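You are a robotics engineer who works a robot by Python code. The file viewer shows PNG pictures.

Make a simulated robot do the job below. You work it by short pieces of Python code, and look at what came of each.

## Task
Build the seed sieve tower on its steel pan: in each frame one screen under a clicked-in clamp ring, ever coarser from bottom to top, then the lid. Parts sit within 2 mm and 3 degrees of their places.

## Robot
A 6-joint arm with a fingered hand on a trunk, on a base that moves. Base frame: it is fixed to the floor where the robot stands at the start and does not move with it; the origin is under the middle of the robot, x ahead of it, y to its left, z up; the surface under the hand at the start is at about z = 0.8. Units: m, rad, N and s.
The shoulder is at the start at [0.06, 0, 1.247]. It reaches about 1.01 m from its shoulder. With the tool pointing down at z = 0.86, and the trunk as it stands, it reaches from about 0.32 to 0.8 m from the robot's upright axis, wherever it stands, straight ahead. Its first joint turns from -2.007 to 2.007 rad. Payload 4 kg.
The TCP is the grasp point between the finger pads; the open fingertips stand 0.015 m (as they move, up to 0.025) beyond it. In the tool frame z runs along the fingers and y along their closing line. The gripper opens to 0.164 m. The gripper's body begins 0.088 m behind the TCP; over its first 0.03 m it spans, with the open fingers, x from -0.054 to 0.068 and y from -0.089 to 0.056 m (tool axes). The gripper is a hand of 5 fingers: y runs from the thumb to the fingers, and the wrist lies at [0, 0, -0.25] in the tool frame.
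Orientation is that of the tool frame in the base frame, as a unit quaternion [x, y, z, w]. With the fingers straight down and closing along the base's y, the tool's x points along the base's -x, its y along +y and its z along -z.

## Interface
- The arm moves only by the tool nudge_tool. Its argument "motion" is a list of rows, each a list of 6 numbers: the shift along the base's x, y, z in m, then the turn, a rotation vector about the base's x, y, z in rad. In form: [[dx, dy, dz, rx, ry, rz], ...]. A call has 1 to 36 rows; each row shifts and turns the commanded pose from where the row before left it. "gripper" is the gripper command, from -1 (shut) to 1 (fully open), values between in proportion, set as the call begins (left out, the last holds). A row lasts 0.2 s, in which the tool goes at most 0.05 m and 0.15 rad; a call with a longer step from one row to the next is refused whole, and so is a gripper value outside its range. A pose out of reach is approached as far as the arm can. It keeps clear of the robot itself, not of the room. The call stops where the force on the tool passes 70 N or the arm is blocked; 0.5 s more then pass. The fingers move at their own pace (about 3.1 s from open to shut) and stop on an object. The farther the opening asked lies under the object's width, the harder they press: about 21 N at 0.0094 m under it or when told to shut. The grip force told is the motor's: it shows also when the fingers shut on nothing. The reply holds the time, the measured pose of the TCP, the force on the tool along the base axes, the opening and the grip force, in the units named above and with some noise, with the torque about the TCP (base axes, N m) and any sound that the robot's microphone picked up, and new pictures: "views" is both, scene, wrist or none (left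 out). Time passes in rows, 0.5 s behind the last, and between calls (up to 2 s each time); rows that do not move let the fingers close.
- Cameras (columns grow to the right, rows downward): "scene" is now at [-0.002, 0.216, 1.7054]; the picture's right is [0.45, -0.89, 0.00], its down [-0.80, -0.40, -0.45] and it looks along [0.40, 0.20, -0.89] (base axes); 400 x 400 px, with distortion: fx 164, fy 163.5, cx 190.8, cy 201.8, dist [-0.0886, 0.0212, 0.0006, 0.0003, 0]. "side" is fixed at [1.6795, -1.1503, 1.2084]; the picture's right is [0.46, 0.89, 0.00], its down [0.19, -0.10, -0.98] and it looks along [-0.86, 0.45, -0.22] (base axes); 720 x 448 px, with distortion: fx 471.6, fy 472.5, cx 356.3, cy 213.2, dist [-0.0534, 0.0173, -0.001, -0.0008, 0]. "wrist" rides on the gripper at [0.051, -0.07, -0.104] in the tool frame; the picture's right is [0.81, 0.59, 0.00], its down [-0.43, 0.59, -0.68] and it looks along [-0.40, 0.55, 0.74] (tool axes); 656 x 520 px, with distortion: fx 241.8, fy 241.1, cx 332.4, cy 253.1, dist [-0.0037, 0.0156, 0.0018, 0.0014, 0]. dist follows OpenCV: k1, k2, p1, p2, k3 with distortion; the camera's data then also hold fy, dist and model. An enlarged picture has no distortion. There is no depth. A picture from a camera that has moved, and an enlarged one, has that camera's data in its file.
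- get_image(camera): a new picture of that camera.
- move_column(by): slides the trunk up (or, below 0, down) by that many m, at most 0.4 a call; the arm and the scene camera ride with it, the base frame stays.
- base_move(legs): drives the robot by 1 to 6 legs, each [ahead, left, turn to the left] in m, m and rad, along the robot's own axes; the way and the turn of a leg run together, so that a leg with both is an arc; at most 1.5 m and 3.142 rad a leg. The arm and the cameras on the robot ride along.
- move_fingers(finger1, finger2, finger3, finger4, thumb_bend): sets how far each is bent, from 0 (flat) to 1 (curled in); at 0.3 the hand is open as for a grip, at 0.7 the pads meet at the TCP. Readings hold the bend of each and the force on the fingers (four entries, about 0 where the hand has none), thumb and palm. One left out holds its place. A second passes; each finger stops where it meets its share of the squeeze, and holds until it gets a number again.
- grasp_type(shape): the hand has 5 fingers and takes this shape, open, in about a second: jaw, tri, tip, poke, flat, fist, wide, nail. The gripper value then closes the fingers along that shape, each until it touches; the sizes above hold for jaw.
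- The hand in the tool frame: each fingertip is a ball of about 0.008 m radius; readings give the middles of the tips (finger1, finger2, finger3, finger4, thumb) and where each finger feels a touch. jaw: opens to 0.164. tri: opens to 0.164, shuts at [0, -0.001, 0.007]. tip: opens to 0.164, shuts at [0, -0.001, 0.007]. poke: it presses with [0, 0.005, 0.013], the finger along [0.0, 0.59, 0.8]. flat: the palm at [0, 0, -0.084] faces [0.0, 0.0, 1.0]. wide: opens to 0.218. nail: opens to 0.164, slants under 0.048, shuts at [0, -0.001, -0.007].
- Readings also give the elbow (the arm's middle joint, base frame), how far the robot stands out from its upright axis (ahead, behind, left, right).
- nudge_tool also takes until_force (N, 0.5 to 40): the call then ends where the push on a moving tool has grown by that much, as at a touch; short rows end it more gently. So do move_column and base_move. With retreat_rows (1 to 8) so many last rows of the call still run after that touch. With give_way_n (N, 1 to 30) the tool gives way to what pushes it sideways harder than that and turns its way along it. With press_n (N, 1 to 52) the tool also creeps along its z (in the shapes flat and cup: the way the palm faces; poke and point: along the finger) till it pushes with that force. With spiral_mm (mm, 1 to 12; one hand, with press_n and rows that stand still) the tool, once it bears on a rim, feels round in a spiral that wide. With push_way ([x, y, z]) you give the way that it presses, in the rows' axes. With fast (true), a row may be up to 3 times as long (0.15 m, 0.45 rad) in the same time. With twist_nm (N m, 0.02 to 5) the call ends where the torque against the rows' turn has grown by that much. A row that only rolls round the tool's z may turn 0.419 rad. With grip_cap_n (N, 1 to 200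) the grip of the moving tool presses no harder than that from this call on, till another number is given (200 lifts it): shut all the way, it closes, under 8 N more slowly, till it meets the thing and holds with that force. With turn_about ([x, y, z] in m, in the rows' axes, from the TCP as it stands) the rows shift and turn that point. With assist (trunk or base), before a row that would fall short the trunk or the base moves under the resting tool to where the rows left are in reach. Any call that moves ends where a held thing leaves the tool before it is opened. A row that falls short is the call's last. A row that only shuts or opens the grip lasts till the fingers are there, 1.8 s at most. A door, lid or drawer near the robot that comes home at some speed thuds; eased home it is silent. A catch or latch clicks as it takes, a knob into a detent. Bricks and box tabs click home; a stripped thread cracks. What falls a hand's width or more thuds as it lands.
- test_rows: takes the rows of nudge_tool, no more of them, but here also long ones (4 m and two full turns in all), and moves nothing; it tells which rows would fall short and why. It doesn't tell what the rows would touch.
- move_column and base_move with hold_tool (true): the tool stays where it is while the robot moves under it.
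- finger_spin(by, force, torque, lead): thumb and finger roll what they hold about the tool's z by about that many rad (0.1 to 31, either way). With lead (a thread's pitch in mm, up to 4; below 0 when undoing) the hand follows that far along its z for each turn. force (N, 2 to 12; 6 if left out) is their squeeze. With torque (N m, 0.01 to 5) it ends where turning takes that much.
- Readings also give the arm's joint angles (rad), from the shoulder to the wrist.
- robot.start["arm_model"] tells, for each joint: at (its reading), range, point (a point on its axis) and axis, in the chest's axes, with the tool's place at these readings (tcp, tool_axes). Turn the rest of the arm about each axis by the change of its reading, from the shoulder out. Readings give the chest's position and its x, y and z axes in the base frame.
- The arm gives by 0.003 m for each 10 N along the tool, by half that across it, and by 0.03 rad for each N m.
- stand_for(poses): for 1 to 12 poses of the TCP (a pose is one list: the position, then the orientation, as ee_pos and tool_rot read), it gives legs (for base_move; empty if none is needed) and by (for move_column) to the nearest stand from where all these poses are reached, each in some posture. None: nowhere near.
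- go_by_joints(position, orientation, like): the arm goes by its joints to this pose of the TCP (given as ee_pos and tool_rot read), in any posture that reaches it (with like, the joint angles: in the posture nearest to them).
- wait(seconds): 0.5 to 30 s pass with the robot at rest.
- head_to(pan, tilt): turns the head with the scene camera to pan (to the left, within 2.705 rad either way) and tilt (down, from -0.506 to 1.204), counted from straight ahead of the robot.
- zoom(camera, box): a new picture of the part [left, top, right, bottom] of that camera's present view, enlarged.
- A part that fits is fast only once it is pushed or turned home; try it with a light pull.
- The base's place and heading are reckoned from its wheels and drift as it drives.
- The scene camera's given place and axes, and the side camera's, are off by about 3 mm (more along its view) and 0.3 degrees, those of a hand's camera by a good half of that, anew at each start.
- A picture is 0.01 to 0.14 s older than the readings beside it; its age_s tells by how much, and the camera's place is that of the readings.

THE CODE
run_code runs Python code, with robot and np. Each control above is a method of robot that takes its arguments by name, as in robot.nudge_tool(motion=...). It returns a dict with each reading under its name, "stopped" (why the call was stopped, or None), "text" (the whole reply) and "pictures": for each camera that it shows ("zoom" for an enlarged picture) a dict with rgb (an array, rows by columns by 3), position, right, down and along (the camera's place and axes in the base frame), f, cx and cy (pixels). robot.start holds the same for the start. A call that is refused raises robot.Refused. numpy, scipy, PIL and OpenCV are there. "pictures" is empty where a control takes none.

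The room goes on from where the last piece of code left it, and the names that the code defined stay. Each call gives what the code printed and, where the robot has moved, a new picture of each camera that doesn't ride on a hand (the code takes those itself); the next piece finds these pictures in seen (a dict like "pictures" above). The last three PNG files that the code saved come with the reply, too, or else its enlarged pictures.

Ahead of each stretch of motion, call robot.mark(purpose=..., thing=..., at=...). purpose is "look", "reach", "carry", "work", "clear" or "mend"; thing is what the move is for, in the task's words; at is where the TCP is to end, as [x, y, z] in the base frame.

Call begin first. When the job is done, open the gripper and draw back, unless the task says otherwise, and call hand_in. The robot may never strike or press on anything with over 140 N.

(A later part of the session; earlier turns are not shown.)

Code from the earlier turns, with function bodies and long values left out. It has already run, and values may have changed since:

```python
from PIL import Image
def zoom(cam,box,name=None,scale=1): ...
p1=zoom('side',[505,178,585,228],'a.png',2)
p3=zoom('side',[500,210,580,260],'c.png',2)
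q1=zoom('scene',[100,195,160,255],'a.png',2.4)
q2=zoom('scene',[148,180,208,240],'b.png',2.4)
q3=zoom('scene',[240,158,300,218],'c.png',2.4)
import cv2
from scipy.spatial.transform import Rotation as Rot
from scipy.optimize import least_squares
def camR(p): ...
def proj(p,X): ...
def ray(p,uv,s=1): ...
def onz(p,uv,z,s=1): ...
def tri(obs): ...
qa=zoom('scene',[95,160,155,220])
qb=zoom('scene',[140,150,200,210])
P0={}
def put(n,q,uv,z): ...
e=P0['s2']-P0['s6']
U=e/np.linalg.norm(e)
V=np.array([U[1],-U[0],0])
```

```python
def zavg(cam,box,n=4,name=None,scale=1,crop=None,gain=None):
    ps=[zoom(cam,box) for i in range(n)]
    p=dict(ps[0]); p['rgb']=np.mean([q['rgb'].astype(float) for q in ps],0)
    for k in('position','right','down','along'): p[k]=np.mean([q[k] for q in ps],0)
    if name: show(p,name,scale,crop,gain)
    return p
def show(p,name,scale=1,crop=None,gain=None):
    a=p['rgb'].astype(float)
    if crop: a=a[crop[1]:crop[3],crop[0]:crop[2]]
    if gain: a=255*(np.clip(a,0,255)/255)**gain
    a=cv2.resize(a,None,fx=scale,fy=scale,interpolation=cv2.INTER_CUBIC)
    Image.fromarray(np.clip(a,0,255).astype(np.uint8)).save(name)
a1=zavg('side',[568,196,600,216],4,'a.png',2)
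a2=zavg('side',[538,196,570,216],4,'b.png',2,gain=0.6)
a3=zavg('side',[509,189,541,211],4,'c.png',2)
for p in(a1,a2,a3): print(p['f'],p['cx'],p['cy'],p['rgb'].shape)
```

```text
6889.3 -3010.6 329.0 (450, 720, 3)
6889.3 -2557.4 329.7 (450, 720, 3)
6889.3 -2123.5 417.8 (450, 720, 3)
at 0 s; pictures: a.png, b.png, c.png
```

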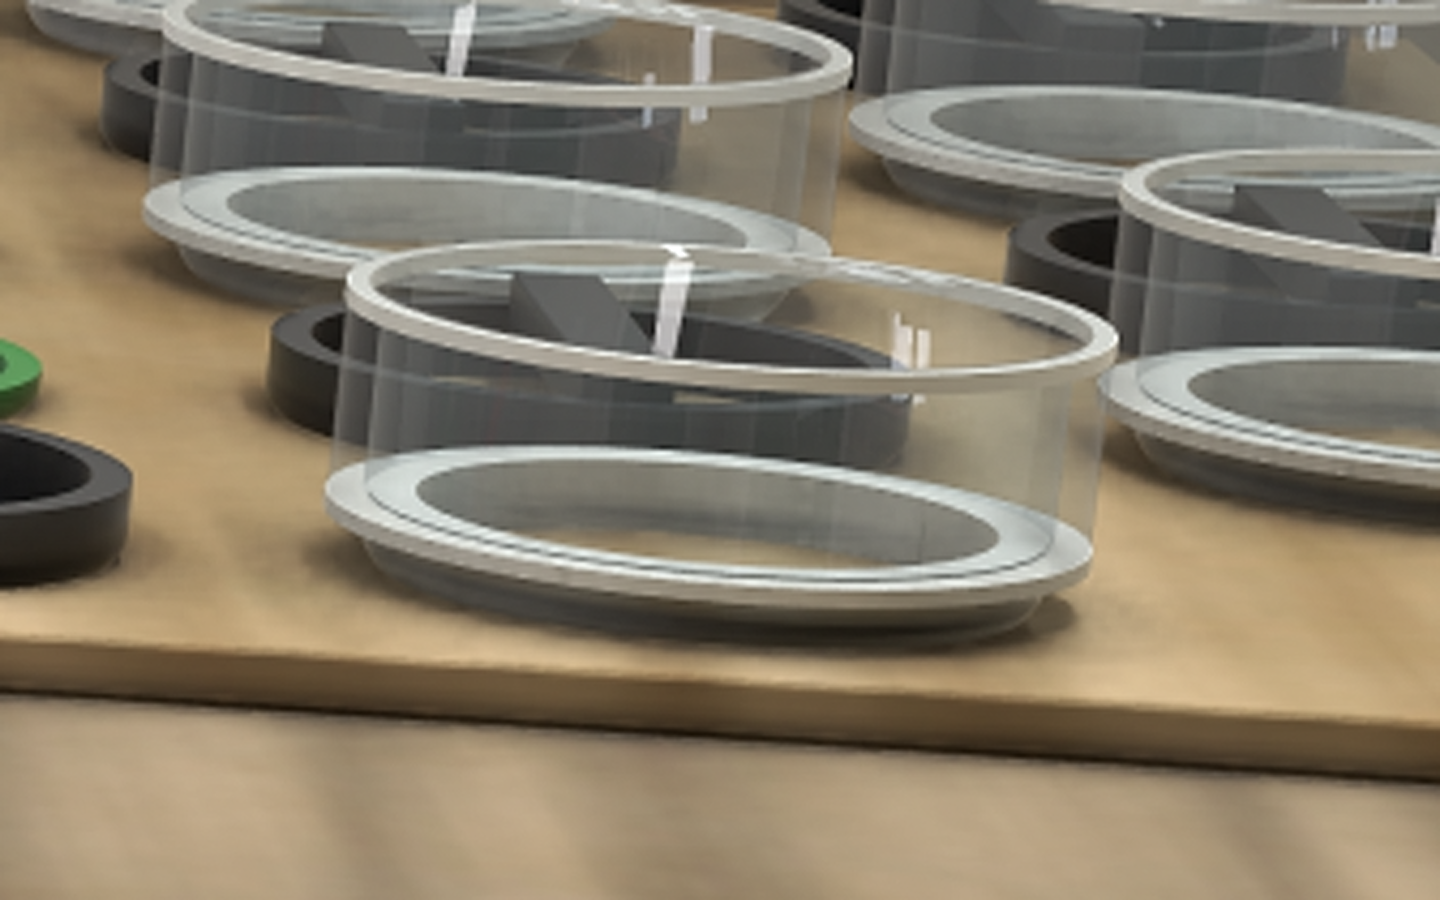

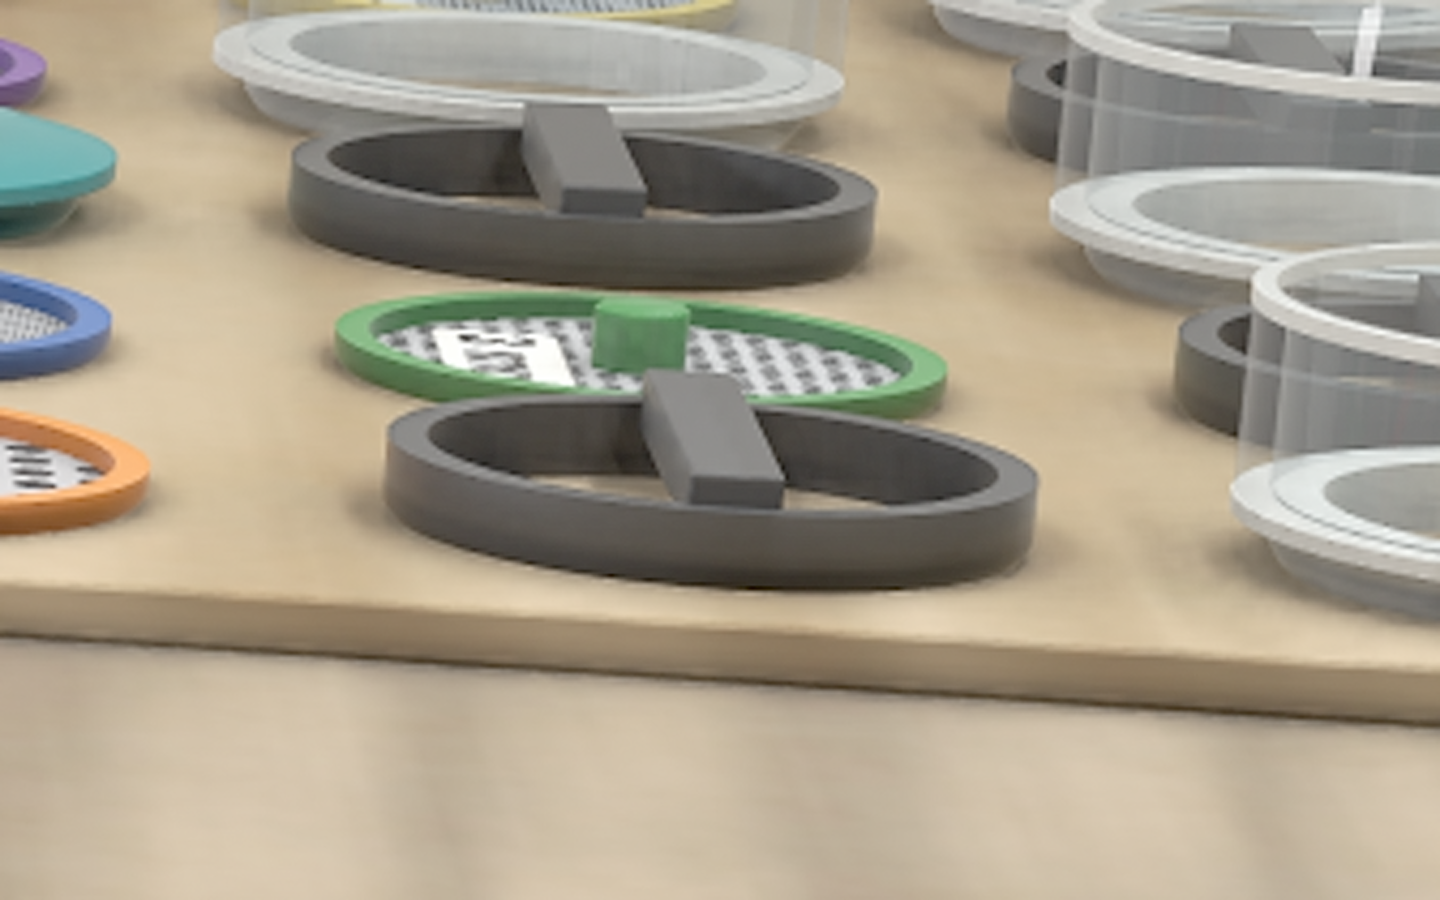

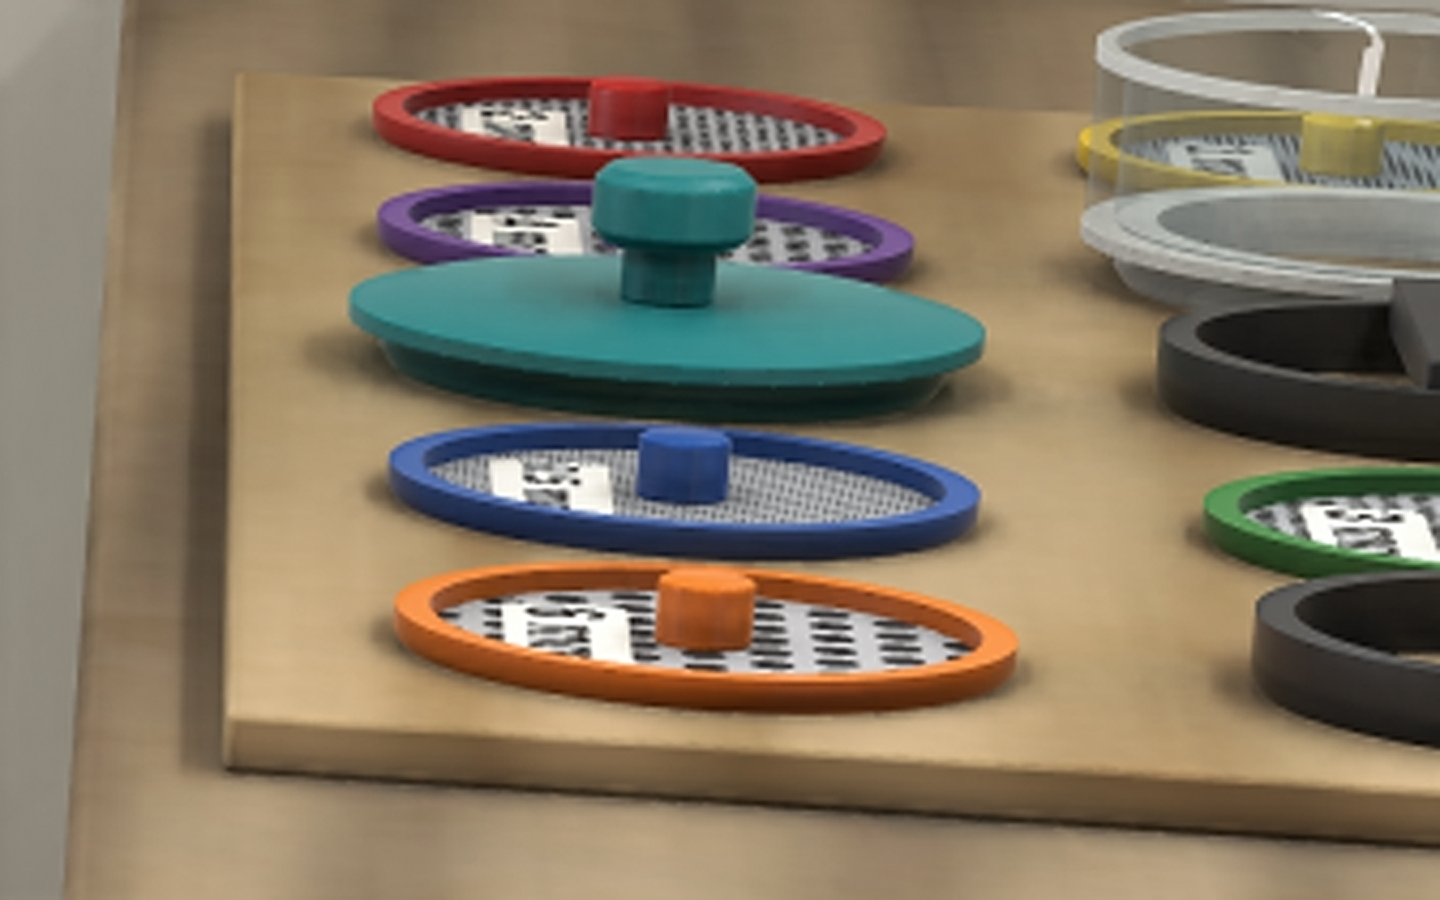

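```python
S0=robot.start['pictures']['scene']; SD=robot.start['pictures']['side']
qq=zoom('scene',[60,130,330,400])
def uv(X): X=np.atleast_2d(X); return np.c_[X@U,X@V,X[:,2]]
print('bench left end',uv(onz(qq,[(62,468),(66,152)],0.8,2.4)))
print('floor/wall line',uv(onz(qq,[(243,495),(262,700),(277,800)],0.0,2.4)))
print('leg foot',uv(onz(qq,[(245,488),(262,484)],0.0,2.4)))
print('bin foot',uv(onz(qq,[(375,727),(330,738)],0.0,2.4)))
for z in(0.4,0.5): print('bin top',z,uv(onz(qq,[(350,790),(300,798),(256,880)],z,2.4)))
def quat(psi): return (Rot.from_rotvec([0,0,psi])*Rot.from_quat([0,1,0,0])).as_quat()
PSI=np.arctan2(V[1],V[0])-np.pi/2; print(PSI,quat(PSI))
def pose(X,z): return [float(X[0]),float(X[1]),z]+[float(a) for a in quat(PSI)]
r=robot.stand_for(poses=[pose(P0['rF'],.82),pose(P0['fE'],.82),pose(P0['s05'],.82)]);print(r['text'])
r=robot.stand_for(poses=[pose(P0['rE'],.82),pose(P0['fB'],.82),pose(P0['fF'],.82),pose(P0['s6'],.82),pose(P0['pan'],.85),pose(P0['pan'],1.07)]);print(r['text'])
r=robot.stand_for(poses=[pose(P0['rF'],.82),pose(P0['pan'],.85)]);print(r['text'])
```

```text
bench left end [[0.7422 0.4124 0.8   ]
 [0.7449 1.06   0.8   ]]
floor/wall line [[ 0.757   0.4063  0.    ]
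 [ 0.7712 -0.0832  0.    ]
 [ 0.7639 -0.281   0.    ]]
leg foot [[0.7491 0.4234 0.    ]
 [0.7001 0.419  0.    ]]
bin foot [[ 0.5124 -0.2217  0.    ]
 [ 0.6226 -0.2082  0.    ]]
bin top 0.4 [[ 0.4927 -0.2073  0.4   ]
 [ 0.5813 -0.1901  0.4   ]
 [ 0.6715 -0.2709  0.4   ]]
bin top 0.5 [[ 0.4669 -0.1799  0.5   ]
 [ 0.5487 -0.1641  0.5   ]
 [ 0.632  -0.2387  0.5   ]]
-0.7971193719142453 [0.3881 0.9216 0.     0.    ]
legs: None
by: None
legs: None
by: None
legs: None
by: None
at 0 s; pictures: scene, side, 030_zoom.png
```

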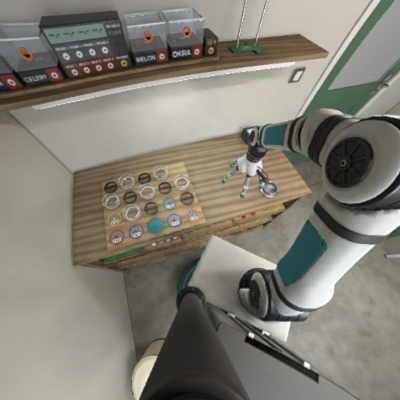

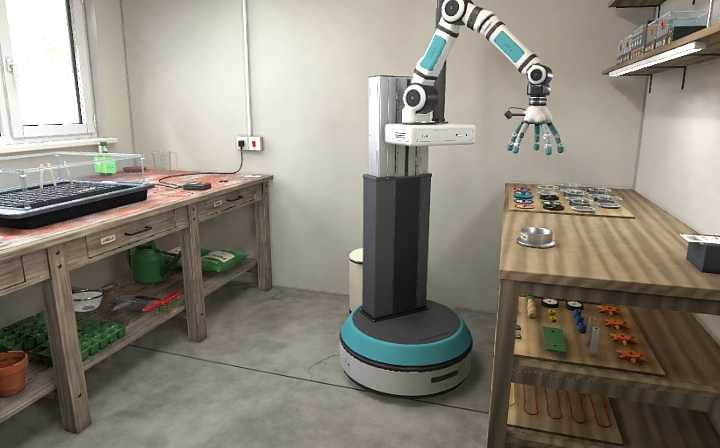

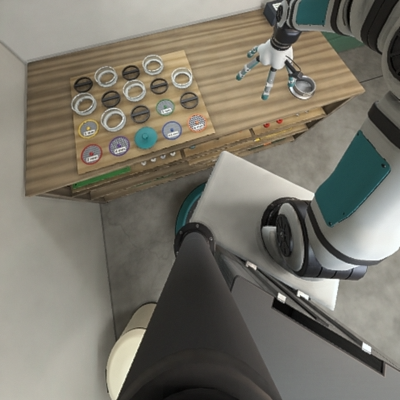

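```python
sb=zoom('side',[300,220,460,400],'a.png',2)
qbin=zoom('scene',[110,310,200,400],'b.png',2)
sh=zoom('side',[590,0,720,130],'c.png',2)
print(sb['rgb'].shape,sh['rgb'].shape)
J1=np.array([0.06,0,0]); cur=np.array(robot.start['ee_pos'])
for z in(0.82,0.87,1.05):
  for d in(0.70,0.72,0.73,0.74,0.75):
    t=np.array([0.06+d*np.cos(.4),d*np.sin(.4),z])
    r=robot.test_rows(motion=[list(map(float,t-cur))+[0,0,0]])
    print(z,d,r['text'].replace('\n',' | ')[:260])
print(robot.stand_for(poses=[pose(P0['rF'],.82)])['text'])
print(robot.stand_for(poses=[pose(P0['fE'],.82)])['text'])
print(robot.stand_for(poses=[pose(P0['fF'],.82)])['text'])
```

```text
(450, 720, 3) (450, 720, 3)
0.82 0.7 every row is in reach | fingertips at the last pose, as now bent (base frame): [[0.618, 0.244, 0.813], [0.65, 0.345, 0.813], [0.756, 0.345, 0.813], [0.788, 0.244, 0.813], [0.703, 0.182, 0.813]]
0.82 0.72 every row is in reach | fingertips at the last pose, as now bent (base frame): [[0.637, 0.252, 0.813], [0.669, 0.353, 0.813], [0.775, 0.353, 0.813], [0.807, 0.252, 0.813], [0.722, 0.19, 0.813]]
0.82 0.73 every row is in reach | fingertips at the last pose, as now bent (base frame): [[0.646, 0.255, 0.813], [0.678, 0.356, 0.813], [0.784, 0.356, 0.813], [0.816, 0.255, 0.813], [0.731, 0.193, 0.813]]
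0.82 0.74 every row is in reach | fingertips at the last pose, as now bent (base frame): [[0.655, 0.259, 0.813], [0.687, 0.36, 0.813], [0.793, 0.36, 0.813], [0.825, 0.259, 0.813], [0.74, 0.197, 0.813]]
0.82 0.75 would fall short: row 1 (row 1: the arm is stretched; short by 0.009 m and 0.0 rad; the last pose is in reach with the trunk moved by -0.05 m; with assist the robot looks for a place from which the rows are in reach) | fingertips at the last pose, as now bent 
0.87 0.7 every row is in reach | fingertips at the last pose, as now bent (base frame): [[0.618, 0.244, 0.863], [0.65, 0.345, 0.863], [0.756, 0.345, 0.863], [0.788, 0.244, 0.863], [0.703, 0.182, 0.863]]
0.87 0.72 every row is in reach | fingertips at the last pose, as now bent (base frame): [[0.637, 0.252, 0.863], [0.669, 0.353, 0.863], [0.775, 0.353, 0.863], [0.807, 0.252, 0.863], [0.722, 0.19, 0.863]]
0.87 0.73 every row is in reach | fingertips at the last pose, as now bent (base frame): [[0.646, 0.255, 0.863], [0.678, 0.356, 0.863], [0.784, 0.356, 0.863], [0.816, 0.255, 0.863], [0.731, 0.193, 0.863]]
0.87 0.74 every row is in reach | fingertips at the last pose, as now bent (base frame): [[0.655, 0.259, 0.863], [0.687, 0.36, 0.863], [0.793, 0.36, 0.863], [0.825, 0.259, 0.863], [0.74, 0.197, 0.863]]
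0.87 0.75 every row is in reach | fingertips at the last pose, as now bent (base frame): [[0.664, 0.263, 0.863], [0.696, 0.364, 0.863], [0.802, 0.364, 0.863], [0.834, 0.263, 0.863], [0.749, 0.201, 0.863]]
1.05 0.7 every row is in reach | fingertips at the last pose, as now bent (base frame): [[0.618, 0.244, 1.043], [0.65, 0.345, 1.043], [0.756, 0.345, 1.043], [0.788, 0.244, 1.043], [0.703, 0.182, 1.043]]
1.05 0.72 every row is in reach | fingertips at the last pose, as now bent (base frame): [[0.637, 0.252, 1.043], [0.669, 0.353, 1.043], [0.775, 0.353, 1.043], [0.807, 0.252, 1.043], [0.722, 0.19, 1.043]]
1.05 0.73 every row is in reach | fingertips at the last pose, as now bent (base frame): [[0.646, 0.255, 1.043], [0.678, 0.356, 1.043], [0.784, 0.356, 1.043], [0.816, 0.255, 1.043], [0.731, 0.193, 1.043]]
1.05 0.74 every row is in reach | fingertips at the last pose, as now bent (base frame): [[0.655, 0.259, 1.043], [0.687, 0.36, 1.043], [0.793, 0.36, 1.043], [0.825, 0.259, 1.043], [0.74, 0.197, 1.043]]
1.05 0.75 every row is in reach | fingertips at the last pose, as now bent (base frame): [[0.664, 0.263, 1.043], [0.696, 0.364, 1.043], [0.802, 0.364, 1.043], [0.834, 0.263, 1.043], [0.749, 0.201, 1.043]]
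legs: None
by: None
legs: None
by: None
legs: [[-0.15, 0.225, 0.0], [0.0, 0.0, 0.262]]
by: -0.1
at 0 s; pictures: scene, side, a.png, b.png, c.png
```

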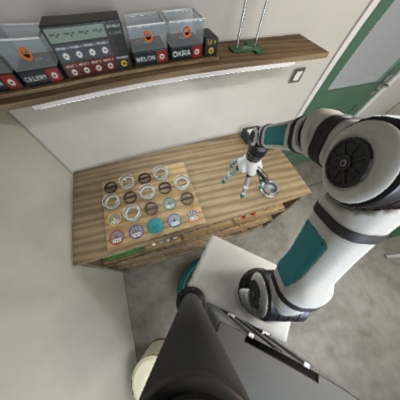

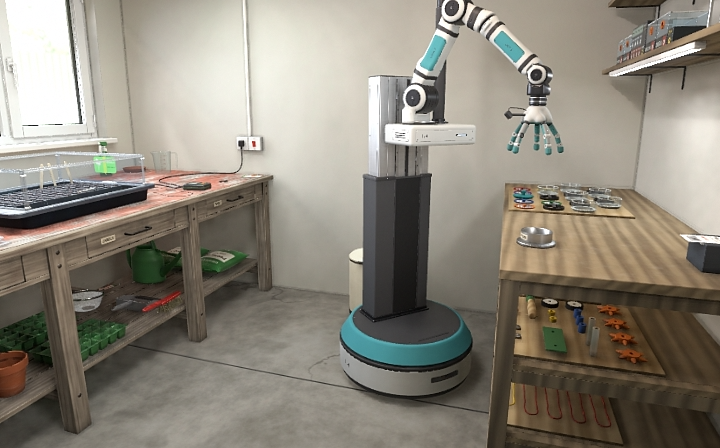

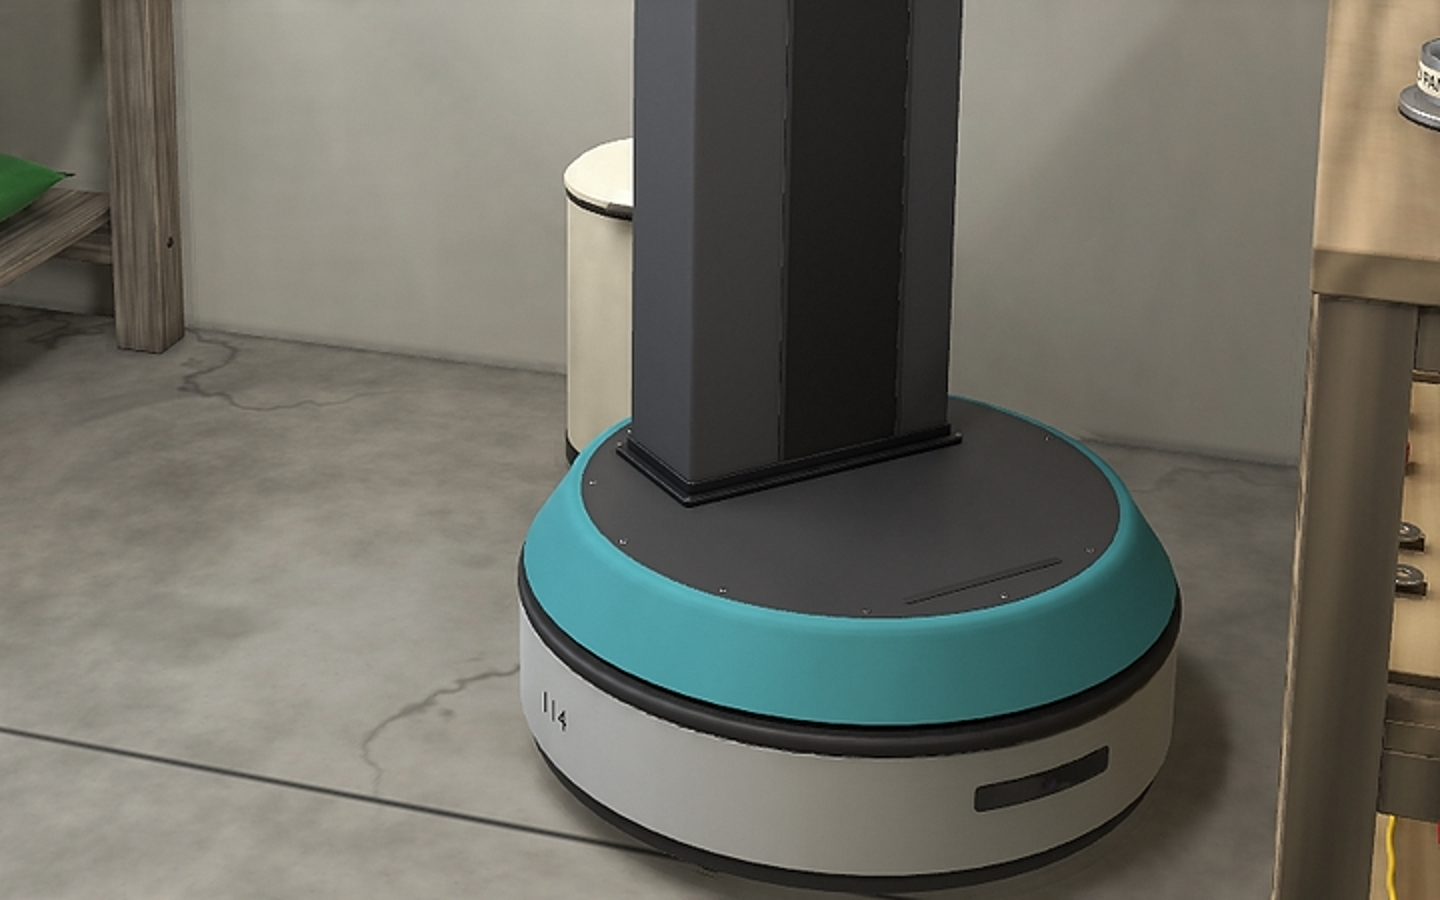

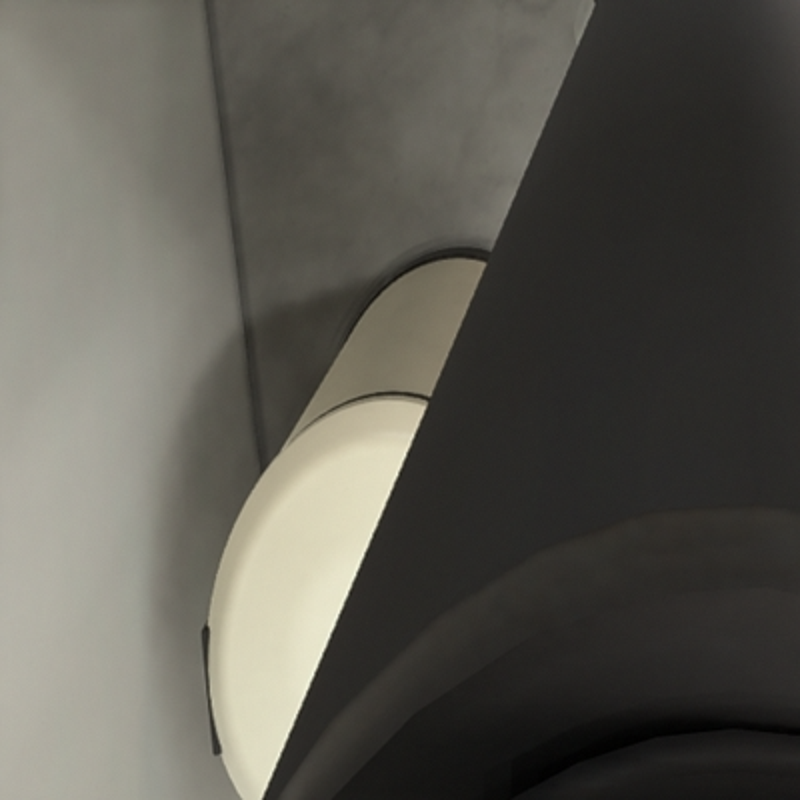

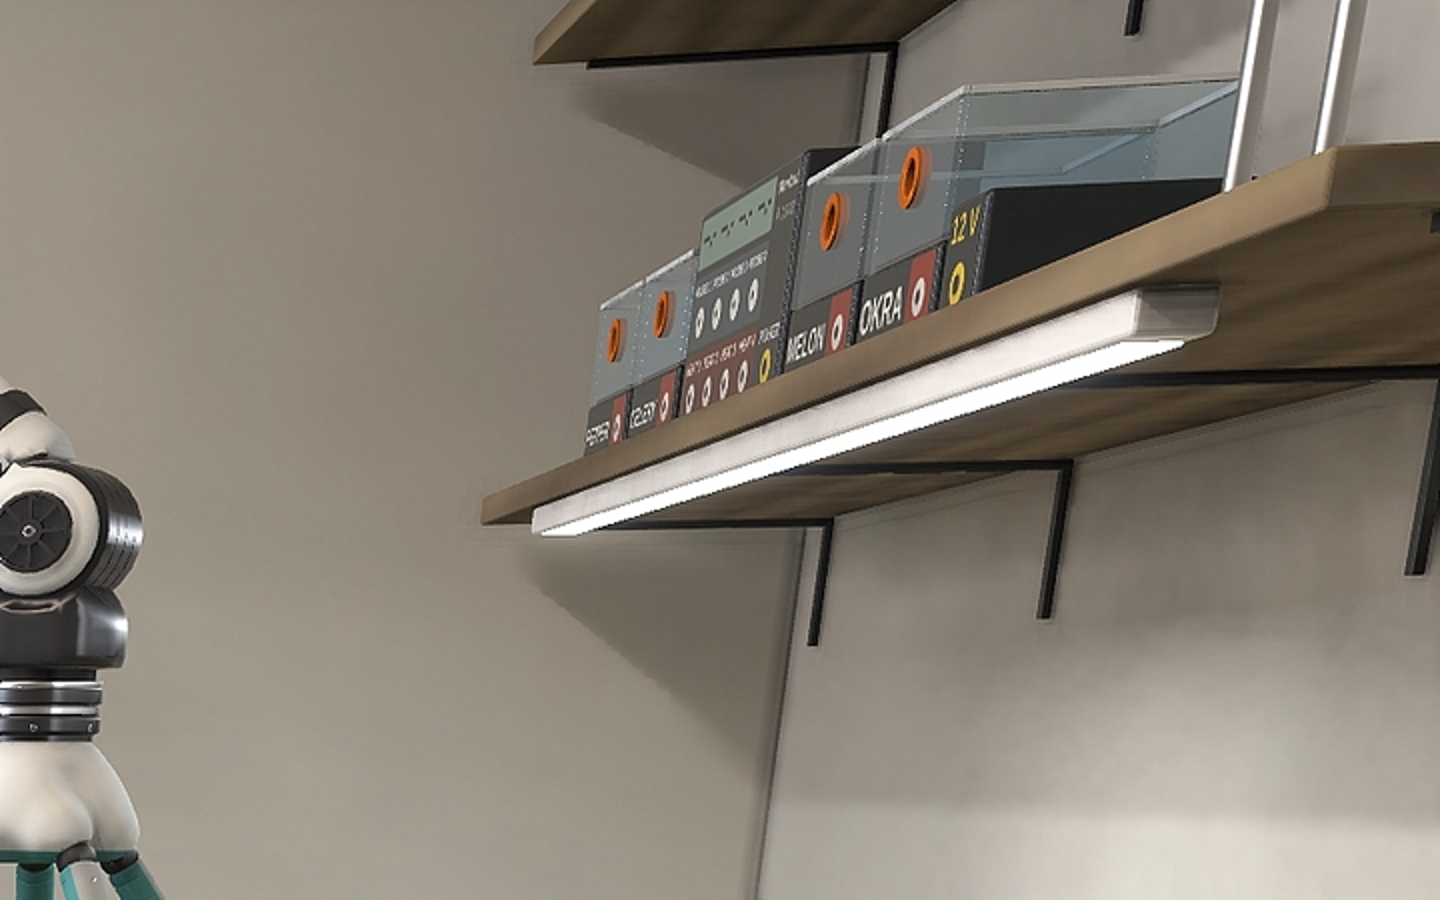

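```python
B=uv(onz(qbin,[(345,338),(370,300),(400,273),(440,252),(490,249)],0.02,2)); print(B)
r=least_squares(lambda x:np.hypot(B[:,0]-x[0],B[:,1]-x[1])-x[2],[.6,-.33,.12]); print(r.x,r.fun)
d=ray(sb,[(567,300)],2)[0]; t=(r.x[0]-sb['position']@U)/(d@U); print('far side of bin',uv(sb['position']+t*d))
for u0 in(.30,.33,.35): print(u0,'bin gap',np.hypot(u0-r.x[0],.06-r.x[1])-r.x[2]-.308,'rF',np.hypot(.4827-u0,.8327-.12))
# bench edge against base, side view
print('leg foot from side', uv(onz(SD,[(489,447)],0.0)))
print('top front corner',*tri([(qq,(875,218),2.4),(SD,(498,270),1)]), uv(tri([(qq,(875,218),2.4),(SD,(498,270),1)])[0]))
def rect(p,c,z,half=0.06,res=0.00025):
    g=np.arange(-half,half,res)+res/2
    A,Bv=np.meshgrid(-g,-g)   # picture: left=+U, up=+V
    X=np.array([c[0],c[1],z])+A[...,None]*U+Bv[...,None]*V
    px=proj(p,X.reshape(-1,3)).reshape(len(g),len(g),2).astype(np.float32)
    return cv2.remap(p['rgb'].astype(np.float32),px[...,0],px[...,1],cv2.INTER_CUBIC)
def zoomat(cam,full,X,rad,n=1):
    a=np.linspace(0,2*np.pi,16); pts=np.array(X)+rad*np.c_[np.cos(a),np.sin(a),0*a]
    px=proj(full,pts); lo=px.min(0); hi=px.max(0); c=(lo+hi)/2; H,W=full['rgb'].shape[:2]
    s=max((hi[0]-lo[0])/W,(hi[1]-lo[1])/H,1/12)/2
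    s=min(s,0.5); c=np.clip(c,[s*W,s*H],[W-s*W,H-s*H])
    return zavg(cam,np.round([c[0]-s*W,c[1]-s*H,c[0]+s*W,c[1]+s*H]),n)
Z0={n:zoomat('scene',S0,X,0.06,2) for n,X in P0.items()}
zt={'s':0.811,'r':0.817,'f':0.845,'l':0.818,'p':0.838}
ims=[rect(Z0[n],P0[n],zt[n[0]],0.06,0.0004) for n in P0]
Image.fromarray(np.clip(np.vstack([np.hstack(ims[i*5:i*5+5]) for i in range(4)]),0,255).astype(np.uint8)).save('a.png')
```

```text
[[ 0.6607 -0.2387  0.02  ]
 [ 0.6305 -0.217   0.02  ]
 [ 0.5964 -0.2053  0.02  ]
 [ 0.5529 -0.2015  0.02  ]
 [ 0.5022 -0.2152  0.02  ]]
[ 0.564  -0.3452  0.144 ] [-0.0001  0.0004 -0.0004  0.0002 -0.    ]
far side of bin [[ 0.564  -0.4801  0.1843]]
0.3 bin gap 0.03163104562136754 rF 0.7357449150350955
0.33 bin gap 0.01592803705838086 rF 0.72887487266334
0.35 bin gap 0.006252241642326961 rF 0.7249486740452734
leg foot from side [[-0.4437  0.4052  0.    ]]
top front corner [ 0.8242 -0.2737  0.7971] [np.float64(8.7), np.float64(8.7)] [[-0.7717  0.3983  0.7971]]
at 0 s; pictures: a.png
```

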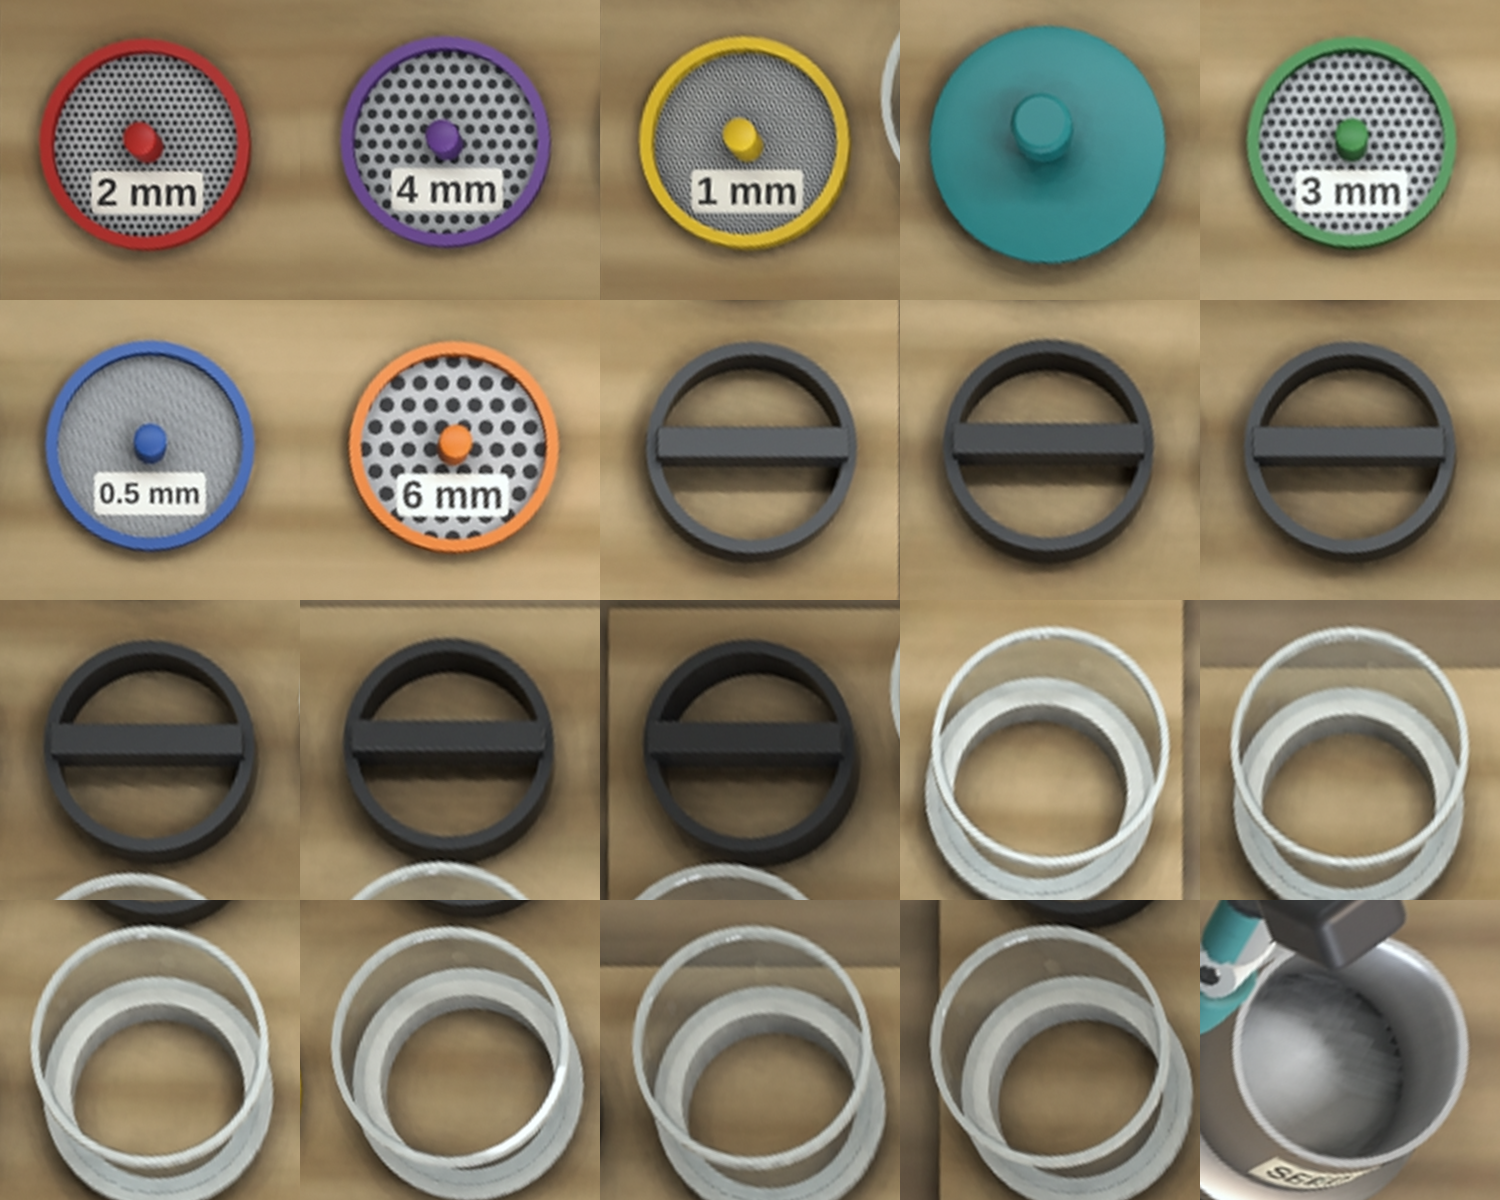

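```python
def vat(p,px,s,u):
    d=ray(p,[px],s)[0]; t=(u-p['position']@U)/(d@U); return uv(p['position']+t*d)[0]
print('base left',vat(sb,(518,568),2,0.0),'right',vat(sb,(1183,608),2,0.0))
print('edge at u=.745',vat(p1,(5,102),2,.745),' at u=-.77',vat(sb,(1313,250),2,-.77), 'leg',vat(sb,(1312,300),2,-.75))
print('edge',uv(onz(p1,[(5,102)],0.8,2)),uv(onz(p3,[(2,880),(58,5)],0.8,2)))
print('base centre',uv(np.array([-0.0006,0.0023,0])))
```

```text
base left [ 0.     -0.339   0.1226] right [0.     0.2999 0.1844]
edge at u=.745 [0.745  0.3865 0.7974]  at u=-.77 [-0.77    0.393   0.7944] leg [-0.75    0.3942  0.7595]
edge [[0.7274 0.3865 0.8   ]] [[-0.6955  0.3926  0.8   ]
 [-0.0126  0.3888  0.8   ]]
base centre [[0.0021 0.0012 0.    ]]
at 0 s; pictures: none, as the robot has not moved
```

```python
robot.mark(purpose='reach',thing='0.5 mm screen',at=[float(P0['s05'][0]),float(P0['s05'][1]),0.82])
r=robot.base_move(legs=[[0,0,0.772],[0.058,0.29,0]])
print(r['text'])
```

```text
t: 4.4
ee_pos: [0.0584, 0.724, 1.07]
tool_rot: [-0.383, 0.924, -0.001, 0.0]
force: [-0.1, 0.2, 0.0]
ft_torque: [-0.01, -0.03, -0.03]
grip_width: 0.164
grip_force: 0.1
shape: jaw
bend: [0.3, 0.3, 0.3, 0.3, 0.3]
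finger forces: [0.1, 0.0, 0.1, 0.0, 0.0, 0.0]
fingertips: [[0.0847, -0.0282, 0.007], [0.0534, 0.0738, 0.007], [-0.0527, 0.0735, 0.0067], [-0.0859, -0.0281, 0.0065], [0.0, -0.0901, 0.0068]]
joint angles: [-0.414, 0.328, 0.0, 1.991, 0.0, 0.822, -1.157]
elbow: [-0.0599, 0.4232, 1.5678]
trunk travel left (down, up): [-0.775, 0.215]
robot x, y, heading: [-0.1553, 0.2421, 0.783]
stands out: [0.591, 0.336, 0.321, 0.319]
chest position: [-0.1561, 0.2408, 1.2467]
chest axes: [[0.7077, 0.7065, -0.0013], [-0.7065, 0.7077, -0.0019], [-0.0004, 0.0022, 1.0]]
head pan, tilt: [0.463, 1.107]
at 4 s; pictures: scene, side
```

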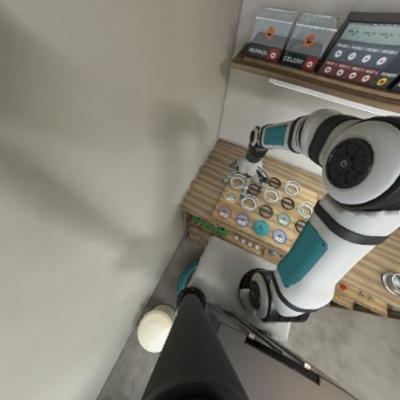

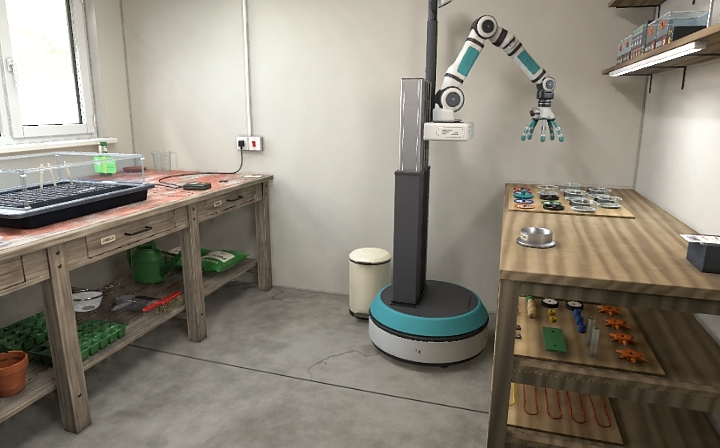

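```python
def getfull(cam): 
    r=robot.get_image(camera=cam); p=r['pictures'][cam]; return p
W1=getfull('wrist'); show(W1,'a.png',1.6)
S1=getfull('scene')
z=zoom('scene',[210,160,330,280],'b.png',2.4)
r=robot.get_image(camera='wrist'); print(r['text']); print(r.keys())
r=robot.zoom(camera='wrist',box=[0,0,100,100]); print(r['text']); print(r.keys())
```

```text
taken
dict_keys(['stopped', 'text', 'taken', 'pictures'])
5.33 times; it has an f, cx and cy of its own
dict_keys(['stopped', 'text', '5.33 times; it has an f, cx and cy of its own', 'pictures'])
at 4 s; pictures: a.png, b.png
```

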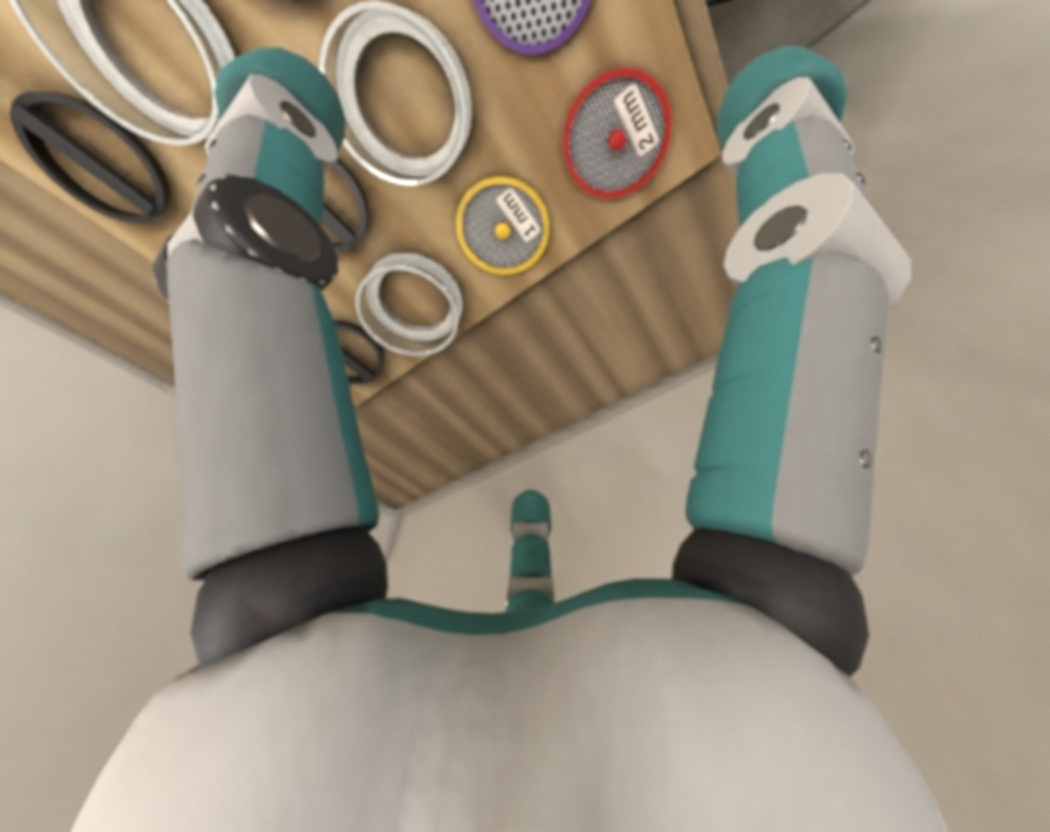

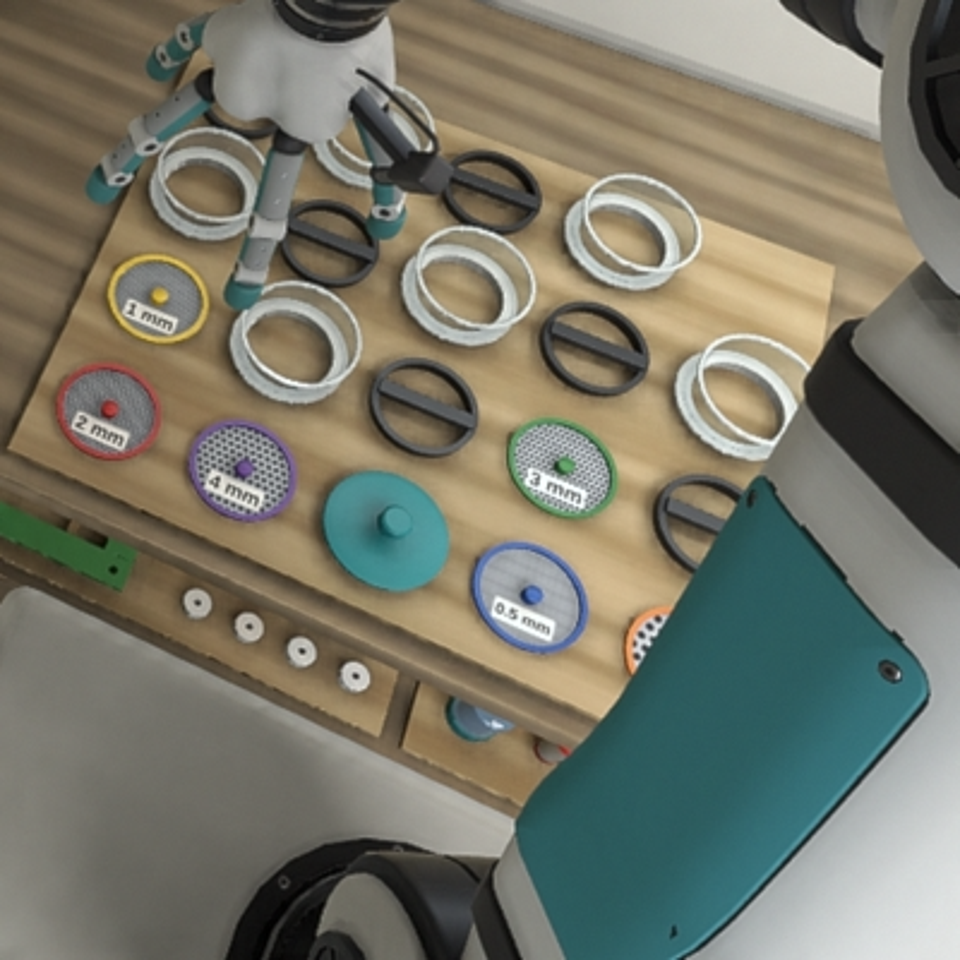

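```python
from scipy.ndimage import map_coordinates, gaussian_filter, gaussian_filter1d
# edges: name -> (radius, height over the part's bottom, side, sign)  side: far / near as seen from camera ; sign=+1 when the part lies inside the edge
EDG={'s':[('so',.0414,.004,'far',1),('si',.0364,.004,'near',-1),('sob',.0414,.0003,'near',1)],
     'r':[('ro',.0415,.010,'far',1),('ri',.0365,.010,'near',-1)],
     'f':[('fo',.047,.038,'far',1),('fi',.044,.038,'near',-1)],
     'l':[('lo',.047,.010,'far',1),('lob',.047,.008,'near',1)],
     'p':[('po',.047,.038,'far',1)]}
def samp(img,px): return map_coordinates(img,[px[:,1],px[:,0]],order=1,mode='nearest')
HUE={'s2':(190,45,45),'s4':(115,60,165),'s1':(225,185,45),'s3':(70,145,75),'s05':(60,105,185),'s6':(240,135,65),'lid':(45,135,135)}
def chan(p,n):
    a=p['rgb'].astype(np.float32)
    if n in HUE:
        c=np.array(HUE[n],float); c/=c.sum(); g=a/(a.sum(2,keepdims=True)+10)
        w=np.array([160,130,90.]);w/=w.sum()
        d=np.linalg.norm(g-c,axis=2); return -d/np.linalg.norm(w-c)
    if n[0]=='r': return -np.log(a[...,0]+25)
    return np.log(a[...,2]+25)
def edges(p,n,c,zb,search=0.008,win=0.0015,kinds=None,thr=0.06):
    """c: xy guess, zb: z of the part's bottom.  returns centre, list of (key,px array)"""
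    I=gaussian_filter(chan(p,n),0.8); H,W=I.shape; C=p['position']
    th=np.radians(np.arange(0,360,3.0)); E=np.c_[np.cos(th),np.sin(th),0*th]
    sets=[]
    for key,r,h,side,sg in (kinds or EDG[n[0]]):
        X=np.array([c[0],c[1],zb+h])+r*E; d=X-C; d/=np.linalg.norm(d,axis=1)[:,None]
        s=(d*E).sum(1)
        m=(s>0.03) if side=='far' else (s<-0.03) if side=='near' else s<9
        if key=='ri': m&=np.abs(E@V)>0.45
        px=proj(p,X); m&=(px[:,0]>4)&(px[:,0]<W-5)&(px[:,1]>4)&(px[:,1]<H-5)
        if m.sum()>3: sets.append((key,r,zb+h,sg,E[m]))
    if not sets: return None,[]
    def score(cc,dd):
        t=0
        for key,r,z,sg,e in sets:
            o=np.array([cc[0],cc[1],z]); t+=np.clip(sg*(samp(I,proj(p,o+(r-dd)*e))-samp(I,proj(p,o+(r+dd)*e))),-.1,.5).sum()
        return t
    c=np.array(c[:2],float)
    for rng,st,dd in([(search,0.001,0.0012)] if search>0.001 else [])+[(0.001,0.00033,0.0007)]:
        g=np.arange(-rng,rng+1e-9,st); c=max((c+[a,b] for a in g for b in g),key=lambda cc:score(cc,dd))
    out=[]; t=np.arange(-win,win+1e-9,0.0001)
    for key,r,z,sg,e in sets:
        o=np.array([c[0],c[1],z]); X=o+(r+t)[None,:,None]*e[:,None,:]
        pr=samp(I,proj(p,X.reshape(-1,3))).reshape(len(e),-1)
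        g=-sg*gaussian_filter1d(pr,2.5,axis=1,order=1,mode='nearest')*10
        k=g.argmax(1); ok=(k>1)&(k<len(t)-2)&(g.max(1)>thr); i=np.nonzero(ok)[0]; k=k[ok]
        if len(i)<3: continue
        y0,y1,y2=g[i,k-1],g[i,k],g[i,k+1]; tt=t[k]+0.0001*0.5*(y0-y2)/(y0-2*y1+y2)
        out.append((key,proj(p,o+(r+tt)[:,None]*e[i])))
    return c,out
def overlay(p,out,name=None,s=1):
    a=np.clip(cv2.resize(p['rgb'].astype(np.float32),None,fx=s,fy=s,interpolation=cv2.INTER_CUBIC),0,255).astype(np.uint8).copy()
    for key,px in out:
        for u_,v_ in px: cv2.circle(a,(int(round((u_+.5)*s-.5)),int(round((v_+.5)*s-.5))),1,(255,0,255),-1)
    if name: Image.fromarray(a).save(name)
    return a
def grid(ims,name,cols=5,w=300):
    ims=[cv2.resize(np.clip(i,0,255).astype(np.uint8),(w,int(w*i.shape[0]/i.shape[1])),interpolation=cv2.INTER_AREA) for i in ims]
    h=max(i.shape[0] for i in ims); ims=[np.pad(i,((0,h-i.shape[0]),(0,0),(0,0))) for i in ims]
    while len(ims)%cols: ims.append(np.zeros_like(ims[0]))
    Image.fromarray(np.vstack([np.hstack(ims[i:i+cols]) for i in range(0,len(ims),cols)])).save(name)
ZB=0.807
OBS=[]  # dict(cam,stand,part,p(pose only),edges)
def light(p): return {k:v for k,v in p.items() if k!='rgb'}
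ims=[]
for n in P0:
    c,out=edges(Z0[n],n,P0[n],0.8 if n=='pan' else ZB)
    OBS.append(dict(cam='scene',stand=0,part=n,p=light(Z0[n]),e=out)); ims.append(overlay(Z0[n],out))
    print(n,uv([*c,0])[0,:2],[(k,len(x)) for k,x in out])
grid(ims,'a.png')
ims=[]; Z1={}
for n in P0:
    if n in('s6','rF','fE'): continue
    Z1[n]=zoomat('scene',S1,P0[n],0.07,3)
    c,out=edges(Z1[n],n,P0[n],0.8 if n=='pan' else ZB,search=0.018)
    OBS.append(dict(cam='scene',stand=1,part=n,p=light(Z1[n]),e=out)); ims.append(overlay(Z1[n],out))
    print(n,uv([*c,0])[0,:2],[(k,len(x)) for k,x in out])
grid(ims,'b.png')
```

```text
s2 [0.4834 0.49  ] [('so', 61), ('si', 54), ('sob', 54)]
s4 [0.3714 0.4899] [('so', 62), ('si', 54), ('sob', 54)]
s1 [0.484  0.6052] [('so', 61), ('si', 55), ('sob', 55)]
lid [0.2581 0.4892] [('lo', 62), ('lob', 52)]
s3 [0.1457 0.6039] [('so', 61), ('si', 54), ('sob', 54)]
s05 [0.1462 0.4895] [('so', 61), ('si', 53), ('sob', 52)]
s6 [0.0335 0.4889] [('so', 61), ('si', 53), ('sob', 53)]
rA [0.0341 0.5978] [('ro', 51), ('ri', 36)]
rB [0.1453 0.7191] [('ro', 60), ('ri', 39)]
rC [0.2589 0.5983] [('ro', 52), ('ri', 37)]
rD [0.3711 0.7199] [('ro', 60), ('ri', 33)]
rE [0.2579 0.8346] [('ro', 60), ('ri', 39)]
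rF [0.4837 0.8351] [('ro', 60), ('ri', 36)]
fA [0.033  0.7188] [('fo', 61), ('fi', 55)]
fB [0.1453 0.8341] [('fo', 60), ('fi', 56)]
fC [0.2581 0.7194] [('fo', 61), ('fi', 55)]
fD [0.3713 0.6051] [('fo', 61), ('fi', 54)]
fE [0.3708 0.8343] [('fo', 60), ('fi', 56)]
fF [0.4836 0.7199] [('fo', 61), ('fi', 56)]
pan [-0.4938  0.5077] [('po', 45)]
s2 [0.489 0.48 ] [('so', 61), ('si', 54), ('sob', 53)]
s4 [0.3769 0.4818] [('so', 61), ('si', 54), ('sob', 54)]
s1 [0.4909 0.5948] [('so', 61), ('si', 55), ('sob', 55)]
lid [0.2651 0.4826] [('lo', 61), ('lob', 54)]
s3 [0.1534 0.5984] [('so', 61), ('si', 56), ('sob', 55)]
s05 [0.1522 0.4843] [('so', 61), ('si', 55), ('sob', 55)]
rA [0.0447 0.5951] [('ro', 24), ('ri', 22)]
rB [0.1549 0.7131] [('ro', 60), ('ri', 37)]
rC [0.2671 0.5918] [('ro', 49), ('ri', 35)]
rD [0.3813 0.7051] [('ro', 46), ('ri', 36)]
rE [0.2684 0.8267] [('ro', 61), ('ri', 33)]
fA [0.0431 0.7142] [('fo', 35), ('fi', 47)]
fB [0.1563 0.8276] [('fo', 60), ('fi', 56)]
fC [0.2672 0.7119] [('fo', 61), ('fi', 56)]
fD [0.3782 0.5965] [('fo', 56), ('fi', 53)]
fF [0.4927 0.7097] [('fo', 48), ('fi', 48)]
Traceback (most recent call last):
  File "code14", line 76, in <module>
    print(n,uv([*c,0])[0,:2],[(k,len(x)) for k,x in out])
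               ^^^^^^
TypeError: Value after * must be an iterable, not NoneType
at 4 s; pictures: a.png
```

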